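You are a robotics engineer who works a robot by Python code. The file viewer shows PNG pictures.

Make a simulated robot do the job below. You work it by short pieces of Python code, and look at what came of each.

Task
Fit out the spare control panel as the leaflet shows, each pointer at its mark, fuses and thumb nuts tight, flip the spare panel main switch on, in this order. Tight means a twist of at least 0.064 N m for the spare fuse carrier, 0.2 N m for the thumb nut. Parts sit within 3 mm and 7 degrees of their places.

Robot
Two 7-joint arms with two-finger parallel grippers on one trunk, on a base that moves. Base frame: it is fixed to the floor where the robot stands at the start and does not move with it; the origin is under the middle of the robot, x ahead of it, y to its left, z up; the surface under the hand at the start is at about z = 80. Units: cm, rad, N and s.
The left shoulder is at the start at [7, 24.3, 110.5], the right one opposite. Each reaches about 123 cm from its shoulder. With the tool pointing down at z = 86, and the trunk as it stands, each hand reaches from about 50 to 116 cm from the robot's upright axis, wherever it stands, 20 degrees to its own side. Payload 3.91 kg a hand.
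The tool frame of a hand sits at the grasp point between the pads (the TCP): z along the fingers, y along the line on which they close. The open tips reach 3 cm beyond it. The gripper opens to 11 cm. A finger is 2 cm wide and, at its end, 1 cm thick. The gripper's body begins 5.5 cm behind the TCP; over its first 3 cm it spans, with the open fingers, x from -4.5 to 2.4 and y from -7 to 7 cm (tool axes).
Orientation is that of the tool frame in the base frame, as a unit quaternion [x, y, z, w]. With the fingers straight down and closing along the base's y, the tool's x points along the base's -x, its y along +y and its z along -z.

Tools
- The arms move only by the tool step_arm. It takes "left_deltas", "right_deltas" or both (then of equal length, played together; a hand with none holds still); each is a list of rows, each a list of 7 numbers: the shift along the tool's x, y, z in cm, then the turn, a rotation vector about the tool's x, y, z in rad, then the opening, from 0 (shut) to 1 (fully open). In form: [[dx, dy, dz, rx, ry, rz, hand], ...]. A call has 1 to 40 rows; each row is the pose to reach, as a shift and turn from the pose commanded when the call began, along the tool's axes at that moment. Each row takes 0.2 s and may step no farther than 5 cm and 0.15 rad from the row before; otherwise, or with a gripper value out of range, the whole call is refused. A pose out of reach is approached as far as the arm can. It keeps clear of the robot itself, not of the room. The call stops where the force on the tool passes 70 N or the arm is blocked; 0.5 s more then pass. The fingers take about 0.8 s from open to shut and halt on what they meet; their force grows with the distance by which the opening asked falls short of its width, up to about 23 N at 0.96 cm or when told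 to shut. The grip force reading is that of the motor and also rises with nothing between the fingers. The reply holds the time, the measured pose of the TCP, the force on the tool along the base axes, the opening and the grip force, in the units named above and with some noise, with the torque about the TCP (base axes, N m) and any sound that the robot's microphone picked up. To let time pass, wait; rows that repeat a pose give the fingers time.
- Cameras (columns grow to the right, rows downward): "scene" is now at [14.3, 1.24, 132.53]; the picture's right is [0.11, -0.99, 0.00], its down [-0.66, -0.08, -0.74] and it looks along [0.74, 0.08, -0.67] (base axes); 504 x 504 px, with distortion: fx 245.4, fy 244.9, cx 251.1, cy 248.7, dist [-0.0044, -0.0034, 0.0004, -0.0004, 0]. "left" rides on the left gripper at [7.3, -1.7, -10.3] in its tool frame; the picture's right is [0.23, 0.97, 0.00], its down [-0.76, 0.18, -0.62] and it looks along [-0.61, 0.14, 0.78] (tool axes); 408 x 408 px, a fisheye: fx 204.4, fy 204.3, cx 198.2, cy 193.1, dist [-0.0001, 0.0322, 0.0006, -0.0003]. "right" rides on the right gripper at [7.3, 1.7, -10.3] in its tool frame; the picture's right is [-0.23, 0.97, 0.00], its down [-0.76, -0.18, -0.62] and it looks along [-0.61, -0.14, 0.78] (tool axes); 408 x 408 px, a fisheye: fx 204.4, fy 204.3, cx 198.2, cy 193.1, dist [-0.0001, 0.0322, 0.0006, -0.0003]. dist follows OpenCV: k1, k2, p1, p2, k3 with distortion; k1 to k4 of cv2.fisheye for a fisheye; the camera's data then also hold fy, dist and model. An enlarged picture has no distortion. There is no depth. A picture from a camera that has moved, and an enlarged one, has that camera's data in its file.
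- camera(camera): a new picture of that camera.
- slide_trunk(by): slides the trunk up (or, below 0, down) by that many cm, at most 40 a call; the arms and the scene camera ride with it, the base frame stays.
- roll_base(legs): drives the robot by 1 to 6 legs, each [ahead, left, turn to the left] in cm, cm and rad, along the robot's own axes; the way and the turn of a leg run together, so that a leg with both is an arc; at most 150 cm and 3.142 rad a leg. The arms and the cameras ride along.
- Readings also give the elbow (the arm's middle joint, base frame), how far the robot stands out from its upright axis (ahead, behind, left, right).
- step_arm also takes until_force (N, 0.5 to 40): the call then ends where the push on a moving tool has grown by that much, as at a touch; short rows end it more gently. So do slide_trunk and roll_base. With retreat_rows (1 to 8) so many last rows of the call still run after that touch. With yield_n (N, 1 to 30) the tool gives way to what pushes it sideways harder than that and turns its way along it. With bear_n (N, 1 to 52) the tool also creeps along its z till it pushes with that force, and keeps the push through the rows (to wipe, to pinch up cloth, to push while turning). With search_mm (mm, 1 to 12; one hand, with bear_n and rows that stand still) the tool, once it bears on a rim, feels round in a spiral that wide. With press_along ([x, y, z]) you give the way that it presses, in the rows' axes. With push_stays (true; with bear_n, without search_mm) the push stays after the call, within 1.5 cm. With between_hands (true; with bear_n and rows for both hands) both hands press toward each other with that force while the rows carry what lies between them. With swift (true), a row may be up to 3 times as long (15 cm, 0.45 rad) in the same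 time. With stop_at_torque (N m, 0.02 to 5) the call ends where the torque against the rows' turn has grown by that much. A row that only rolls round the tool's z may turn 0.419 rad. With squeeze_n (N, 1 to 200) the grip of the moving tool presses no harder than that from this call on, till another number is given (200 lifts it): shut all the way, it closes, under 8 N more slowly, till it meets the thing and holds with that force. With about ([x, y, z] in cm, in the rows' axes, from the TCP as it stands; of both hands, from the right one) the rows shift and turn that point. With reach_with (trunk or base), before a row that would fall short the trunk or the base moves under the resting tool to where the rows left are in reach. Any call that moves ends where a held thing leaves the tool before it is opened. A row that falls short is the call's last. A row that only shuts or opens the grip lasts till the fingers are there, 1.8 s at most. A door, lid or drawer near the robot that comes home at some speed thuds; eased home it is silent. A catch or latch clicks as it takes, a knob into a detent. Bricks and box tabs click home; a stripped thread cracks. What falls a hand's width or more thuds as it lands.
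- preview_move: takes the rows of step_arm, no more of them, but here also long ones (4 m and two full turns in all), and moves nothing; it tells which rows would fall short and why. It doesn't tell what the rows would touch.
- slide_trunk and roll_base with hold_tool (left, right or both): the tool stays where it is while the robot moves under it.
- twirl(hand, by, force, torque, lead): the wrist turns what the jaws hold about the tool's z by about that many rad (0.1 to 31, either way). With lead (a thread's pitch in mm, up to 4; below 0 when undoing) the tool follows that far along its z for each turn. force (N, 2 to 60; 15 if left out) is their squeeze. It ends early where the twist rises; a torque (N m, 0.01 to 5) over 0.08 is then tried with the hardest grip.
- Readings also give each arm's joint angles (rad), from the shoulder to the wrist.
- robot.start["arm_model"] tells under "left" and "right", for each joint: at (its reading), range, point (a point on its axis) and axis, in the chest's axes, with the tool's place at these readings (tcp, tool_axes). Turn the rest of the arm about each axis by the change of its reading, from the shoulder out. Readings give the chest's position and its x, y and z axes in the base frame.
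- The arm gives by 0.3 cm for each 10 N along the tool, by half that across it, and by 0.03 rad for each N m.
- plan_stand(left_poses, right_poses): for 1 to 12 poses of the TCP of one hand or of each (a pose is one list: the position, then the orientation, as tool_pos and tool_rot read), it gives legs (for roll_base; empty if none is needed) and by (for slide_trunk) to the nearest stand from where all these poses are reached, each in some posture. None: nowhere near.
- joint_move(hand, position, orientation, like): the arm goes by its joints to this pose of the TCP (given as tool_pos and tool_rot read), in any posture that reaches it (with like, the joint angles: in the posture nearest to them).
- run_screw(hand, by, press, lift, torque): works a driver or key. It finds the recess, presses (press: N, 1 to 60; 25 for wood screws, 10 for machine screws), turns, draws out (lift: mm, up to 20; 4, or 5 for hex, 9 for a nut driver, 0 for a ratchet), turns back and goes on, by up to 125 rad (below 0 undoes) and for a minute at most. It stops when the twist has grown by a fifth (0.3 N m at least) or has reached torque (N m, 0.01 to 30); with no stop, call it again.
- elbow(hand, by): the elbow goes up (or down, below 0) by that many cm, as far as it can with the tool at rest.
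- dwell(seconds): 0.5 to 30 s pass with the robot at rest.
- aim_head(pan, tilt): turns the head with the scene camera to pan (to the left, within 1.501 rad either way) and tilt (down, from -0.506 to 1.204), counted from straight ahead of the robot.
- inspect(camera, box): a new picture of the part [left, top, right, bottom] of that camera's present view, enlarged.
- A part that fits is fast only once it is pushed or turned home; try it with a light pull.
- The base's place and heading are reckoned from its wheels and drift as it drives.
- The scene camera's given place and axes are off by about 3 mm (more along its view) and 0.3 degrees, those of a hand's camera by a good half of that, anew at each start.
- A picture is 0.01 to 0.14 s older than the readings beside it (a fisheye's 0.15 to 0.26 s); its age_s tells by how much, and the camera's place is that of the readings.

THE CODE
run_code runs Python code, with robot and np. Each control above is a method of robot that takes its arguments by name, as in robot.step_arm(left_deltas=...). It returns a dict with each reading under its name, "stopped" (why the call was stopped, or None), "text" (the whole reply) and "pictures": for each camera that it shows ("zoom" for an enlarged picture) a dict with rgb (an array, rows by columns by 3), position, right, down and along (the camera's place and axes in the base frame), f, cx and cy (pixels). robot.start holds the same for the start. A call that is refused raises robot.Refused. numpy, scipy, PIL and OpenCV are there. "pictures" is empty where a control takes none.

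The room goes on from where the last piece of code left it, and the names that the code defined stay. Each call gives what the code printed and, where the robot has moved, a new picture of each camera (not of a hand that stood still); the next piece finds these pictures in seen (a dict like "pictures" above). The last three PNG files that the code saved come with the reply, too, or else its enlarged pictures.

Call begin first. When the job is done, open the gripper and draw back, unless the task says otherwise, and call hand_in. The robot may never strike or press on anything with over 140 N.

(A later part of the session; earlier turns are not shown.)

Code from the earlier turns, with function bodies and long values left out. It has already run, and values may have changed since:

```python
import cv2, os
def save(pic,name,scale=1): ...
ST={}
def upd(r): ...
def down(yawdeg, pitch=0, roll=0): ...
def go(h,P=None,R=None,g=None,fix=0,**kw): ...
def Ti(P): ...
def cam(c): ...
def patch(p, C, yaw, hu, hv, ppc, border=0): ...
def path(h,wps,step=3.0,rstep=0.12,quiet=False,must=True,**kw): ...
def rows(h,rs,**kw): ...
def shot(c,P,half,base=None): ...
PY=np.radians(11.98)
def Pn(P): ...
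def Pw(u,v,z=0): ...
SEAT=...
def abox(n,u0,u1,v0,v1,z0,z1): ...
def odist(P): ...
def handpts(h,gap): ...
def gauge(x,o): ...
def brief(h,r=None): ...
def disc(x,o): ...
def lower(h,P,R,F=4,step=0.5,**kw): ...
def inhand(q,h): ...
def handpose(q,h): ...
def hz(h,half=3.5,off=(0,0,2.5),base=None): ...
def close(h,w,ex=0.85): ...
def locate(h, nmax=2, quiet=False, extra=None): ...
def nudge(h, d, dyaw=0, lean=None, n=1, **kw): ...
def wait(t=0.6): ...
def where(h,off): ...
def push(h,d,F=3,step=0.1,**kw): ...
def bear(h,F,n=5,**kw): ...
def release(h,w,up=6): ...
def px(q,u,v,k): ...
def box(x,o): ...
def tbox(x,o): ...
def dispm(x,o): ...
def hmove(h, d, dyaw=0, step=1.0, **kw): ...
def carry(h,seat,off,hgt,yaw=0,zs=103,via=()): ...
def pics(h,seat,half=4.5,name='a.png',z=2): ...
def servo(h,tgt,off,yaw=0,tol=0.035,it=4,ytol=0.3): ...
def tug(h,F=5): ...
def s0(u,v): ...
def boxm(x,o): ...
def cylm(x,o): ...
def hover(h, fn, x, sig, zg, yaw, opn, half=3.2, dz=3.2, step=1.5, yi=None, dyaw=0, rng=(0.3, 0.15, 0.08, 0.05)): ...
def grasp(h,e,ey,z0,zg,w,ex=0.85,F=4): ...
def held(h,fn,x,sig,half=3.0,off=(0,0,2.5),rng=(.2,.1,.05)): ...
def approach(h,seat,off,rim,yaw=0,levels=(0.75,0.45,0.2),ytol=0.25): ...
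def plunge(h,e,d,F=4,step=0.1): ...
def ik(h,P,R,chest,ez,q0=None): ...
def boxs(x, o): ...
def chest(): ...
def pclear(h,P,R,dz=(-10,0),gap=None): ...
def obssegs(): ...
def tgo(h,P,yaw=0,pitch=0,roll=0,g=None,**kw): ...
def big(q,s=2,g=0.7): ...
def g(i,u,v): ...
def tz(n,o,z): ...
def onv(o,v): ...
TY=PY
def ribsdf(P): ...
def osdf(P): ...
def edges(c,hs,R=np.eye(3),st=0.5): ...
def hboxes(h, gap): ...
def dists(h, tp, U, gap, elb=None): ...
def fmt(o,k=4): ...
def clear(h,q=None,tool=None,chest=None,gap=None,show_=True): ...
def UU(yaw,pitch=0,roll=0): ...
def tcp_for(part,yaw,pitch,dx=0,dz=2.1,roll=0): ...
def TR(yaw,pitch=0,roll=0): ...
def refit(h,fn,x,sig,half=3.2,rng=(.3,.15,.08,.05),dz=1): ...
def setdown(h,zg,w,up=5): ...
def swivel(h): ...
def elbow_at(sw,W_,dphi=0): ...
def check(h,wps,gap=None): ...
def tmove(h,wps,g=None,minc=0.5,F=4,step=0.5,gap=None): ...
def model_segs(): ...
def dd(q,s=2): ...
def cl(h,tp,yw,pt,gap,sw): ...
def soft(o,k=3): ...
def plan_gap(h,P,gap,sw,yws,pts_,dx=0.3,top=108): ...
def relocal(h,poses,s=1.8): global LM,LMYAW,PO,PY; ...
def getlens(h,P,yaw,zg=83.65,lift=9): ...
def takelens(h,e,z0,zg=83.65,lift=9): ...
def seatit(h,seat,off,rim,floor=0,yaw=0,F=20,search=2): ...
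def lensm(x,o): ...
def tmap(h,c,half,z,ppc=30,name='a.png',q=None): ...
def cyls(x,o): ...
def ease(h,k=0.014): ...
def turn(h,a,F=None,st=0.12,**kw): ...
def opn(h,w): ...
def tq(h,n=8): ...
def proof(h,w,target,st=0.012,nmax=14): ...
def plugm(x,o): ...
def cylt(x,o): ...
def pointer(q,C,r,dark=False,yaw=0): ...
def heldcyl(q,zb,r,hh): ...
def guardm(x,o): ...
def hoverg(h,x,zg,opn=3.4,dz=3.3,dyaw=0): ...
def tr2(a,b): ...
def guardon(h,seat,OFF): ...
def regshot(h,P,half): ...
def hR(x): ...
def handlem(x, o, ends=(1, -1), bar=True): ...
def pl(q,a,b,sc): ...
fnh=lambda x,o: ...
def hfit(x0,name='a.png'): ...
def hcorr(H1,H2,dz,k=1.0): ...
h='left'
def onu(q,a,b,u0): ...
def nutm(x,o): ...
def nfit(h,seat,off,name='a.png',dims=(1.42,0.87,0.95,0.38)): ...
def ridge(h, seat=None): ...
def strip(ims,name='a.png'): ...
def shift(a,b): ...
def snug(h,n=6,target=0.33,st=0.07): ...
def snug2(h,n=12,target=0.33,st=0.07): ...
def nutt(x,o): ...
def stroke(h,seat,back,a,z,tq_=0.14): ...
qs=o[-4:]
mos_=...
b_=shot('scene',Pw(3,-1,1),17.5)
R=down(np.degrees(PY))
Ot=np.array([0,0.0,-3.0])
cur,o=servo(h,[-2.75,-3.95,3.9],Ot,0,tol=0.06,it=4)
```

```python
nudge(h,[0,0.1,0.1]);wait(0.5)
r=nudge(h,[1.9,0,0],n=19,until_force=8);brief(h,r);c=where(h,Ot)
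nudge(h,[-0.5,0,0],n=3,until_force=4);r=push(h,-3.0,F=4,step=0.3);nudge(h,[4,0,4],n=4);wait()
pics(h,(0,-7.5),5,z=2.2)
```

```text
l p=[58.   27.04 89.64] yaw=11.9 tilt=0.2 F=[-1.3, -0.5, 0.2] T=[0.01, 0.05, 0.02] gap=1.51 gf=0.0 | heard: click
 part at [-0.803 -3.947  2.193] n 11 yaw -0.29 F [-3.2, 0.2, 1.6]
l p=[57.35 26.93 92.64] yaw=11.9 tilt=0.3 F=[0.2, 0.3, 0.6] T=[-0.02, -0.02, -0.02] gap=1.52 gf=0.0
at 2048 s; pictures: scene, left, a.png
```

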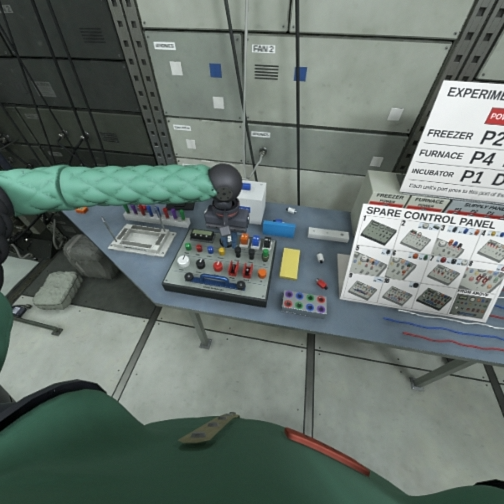

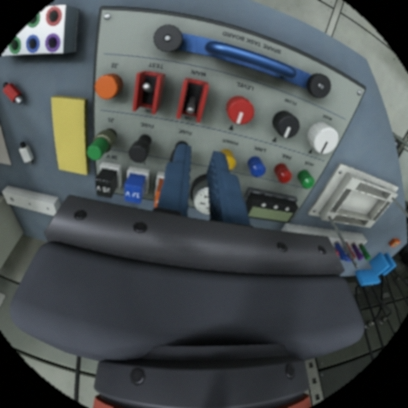

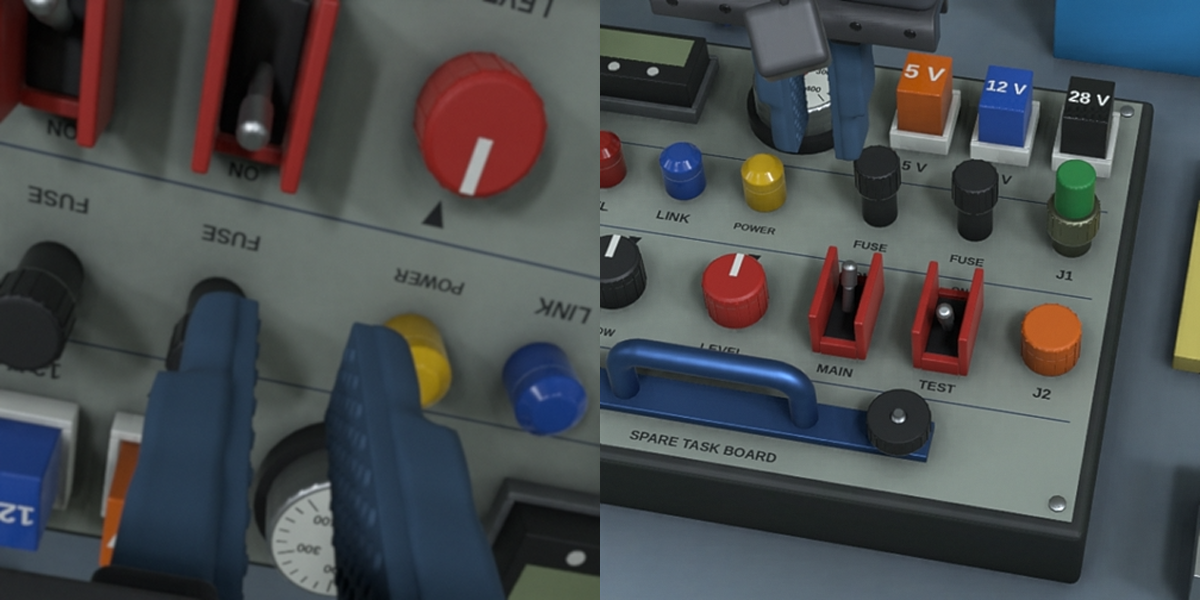

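```python
R=down(np.degrees(PY))
path('left',[(Pw(2,-4,22),R,None),(Ti([-8,62,112]),R,1.0)],step=3,quiet=True)
rows('right',[[0,0,0,0,0,0,1.0]]*3);upd(robot.dwell(seconds=3));clear('left');clear('right')
print(ST['left_finger_gap'],ST['right_finger_gap'],ST['left_contact_force'],ST['right_contact_force'])
b_=shot('scene',Pw(3,-1,1),17.5);save(cv2.resize(b_['rgb'],(1100,1100),interpolation=cv2.INTER_CUBIC),'a.png')
now=cam('scene');st0=robot.start['pictures']['scene']
ims=[]
for q in (st0,now):
    im,_=patch(q,Ti([15,28,80]),TY,35,95,8);ims.append(im)
save(np.vstack(ims),'b.png')
```

```text
clear l fing-rod1 22.9, fing-rod2 28.2, rail-rod1 28.9, motor-rod2 30.1
clear r fing-leaflet 19.3, motor-leaflet 20.7, rail-leaflet 22.2, neck-leaflet 24.1
10.98 10.98 [0.9, 0.1, 0.4] [-0.7, -0.5, -1.0]
at 2055 s; pictures: scene, right, left, a.png, b.png
```

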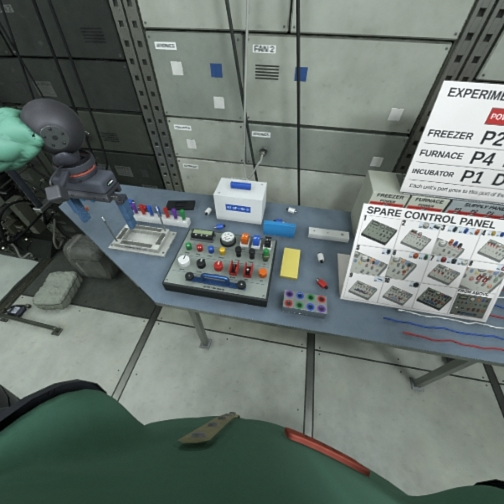

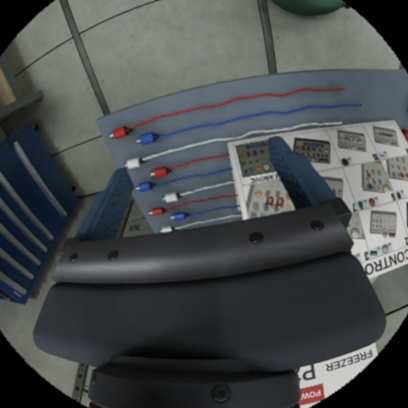

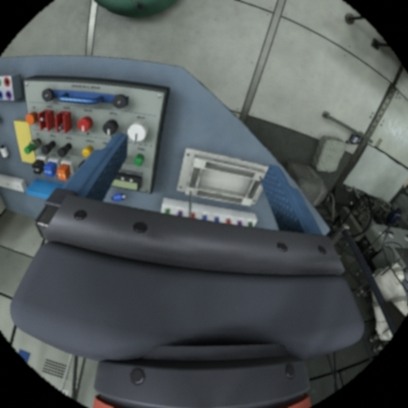

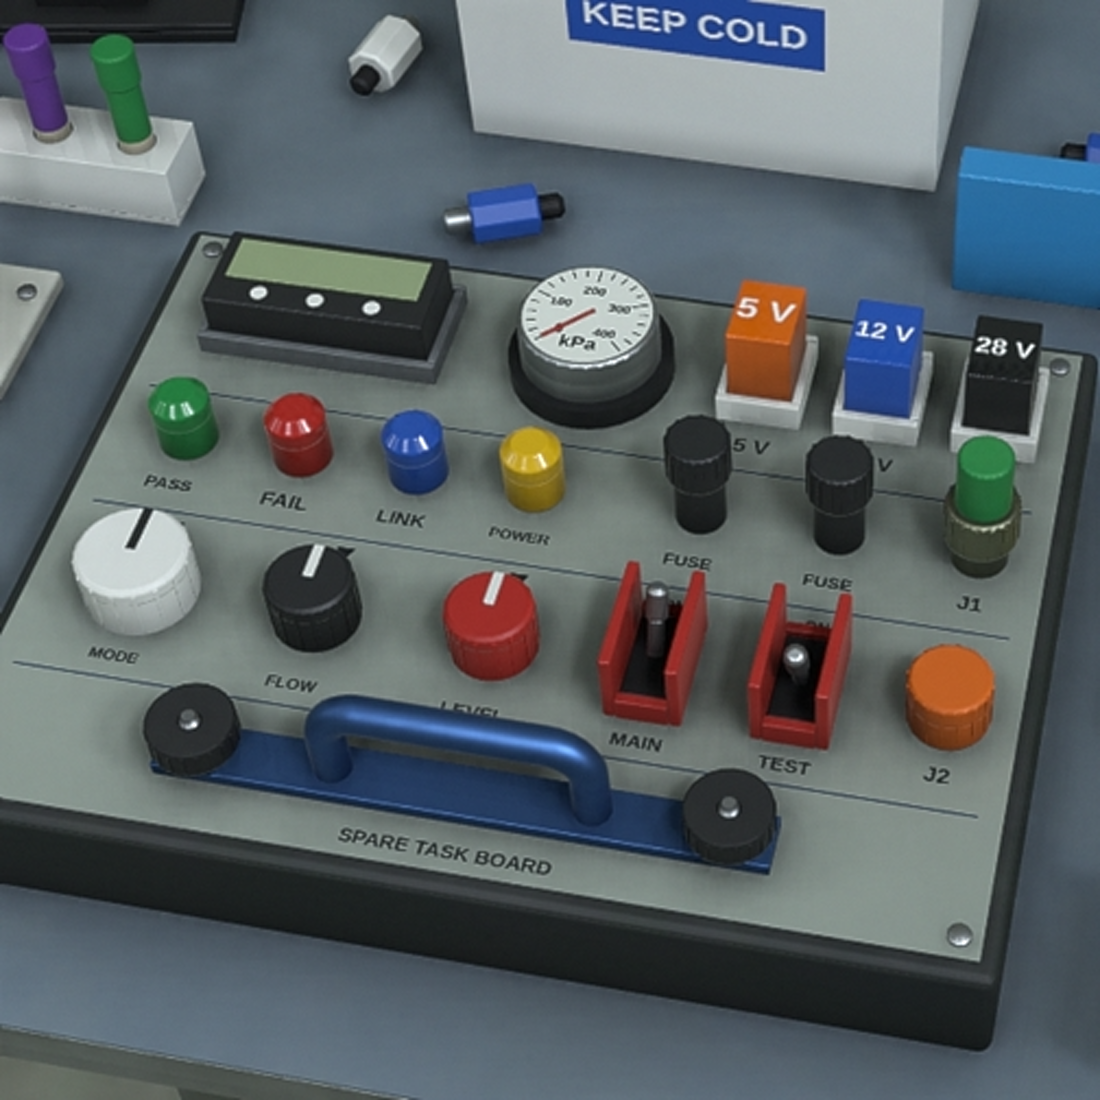

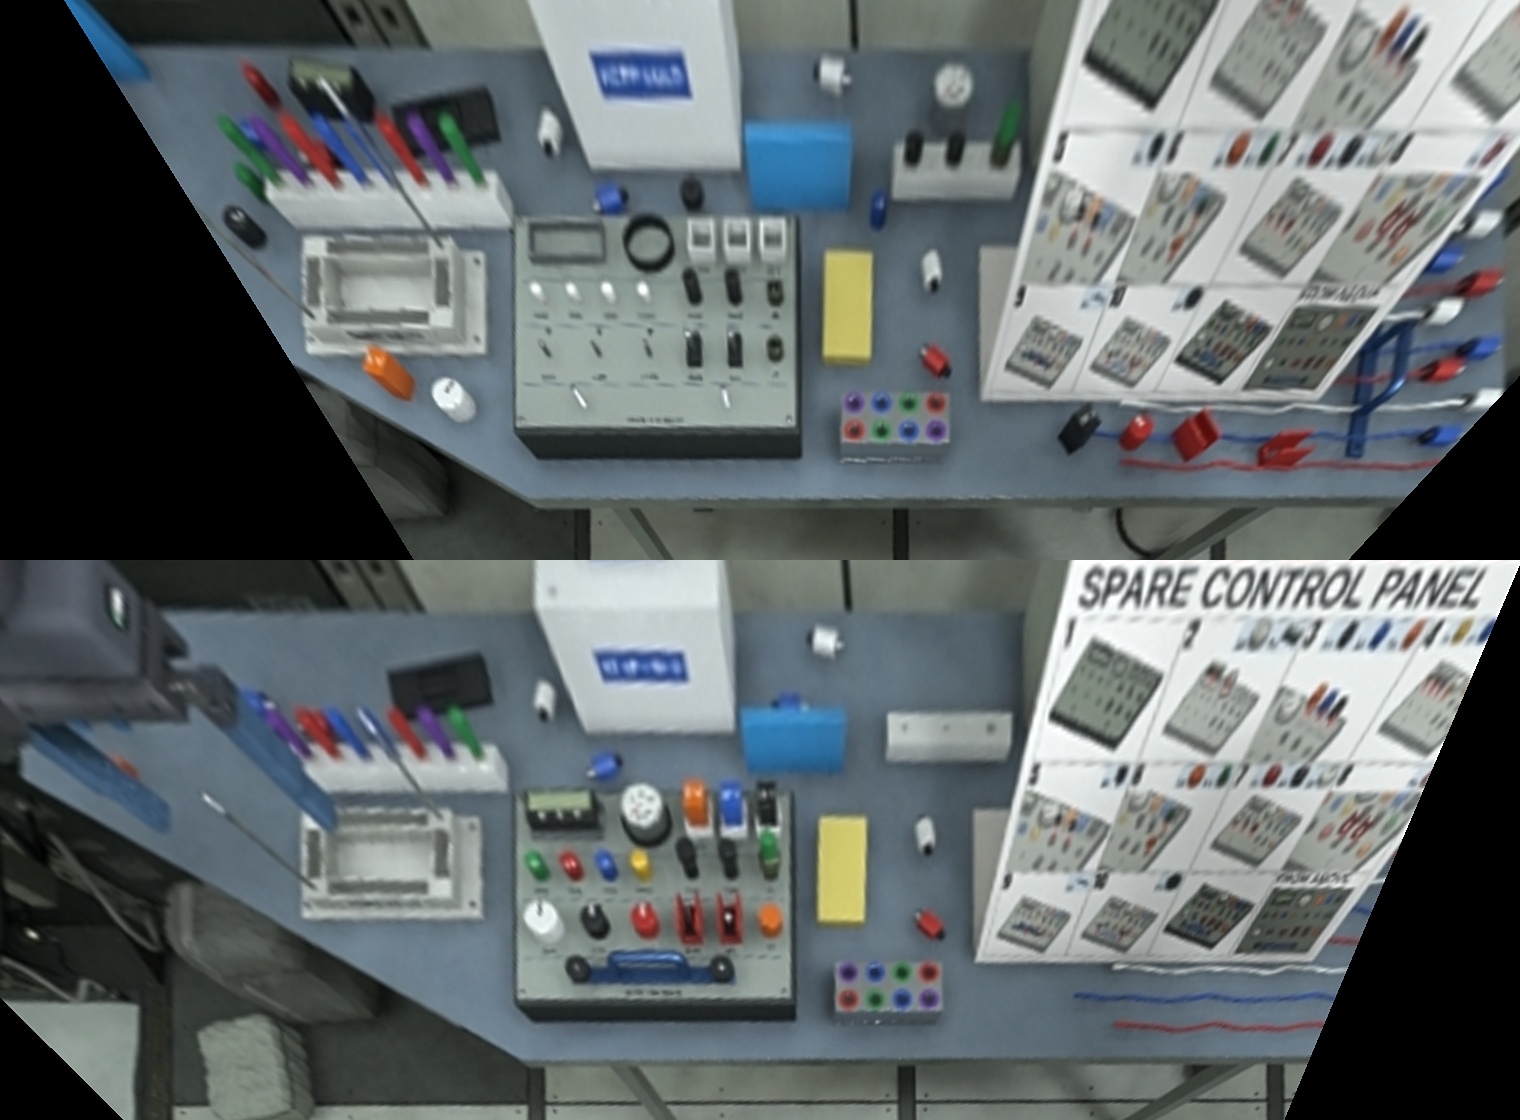

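Request:
hand_in()

```text
Handed in.
```

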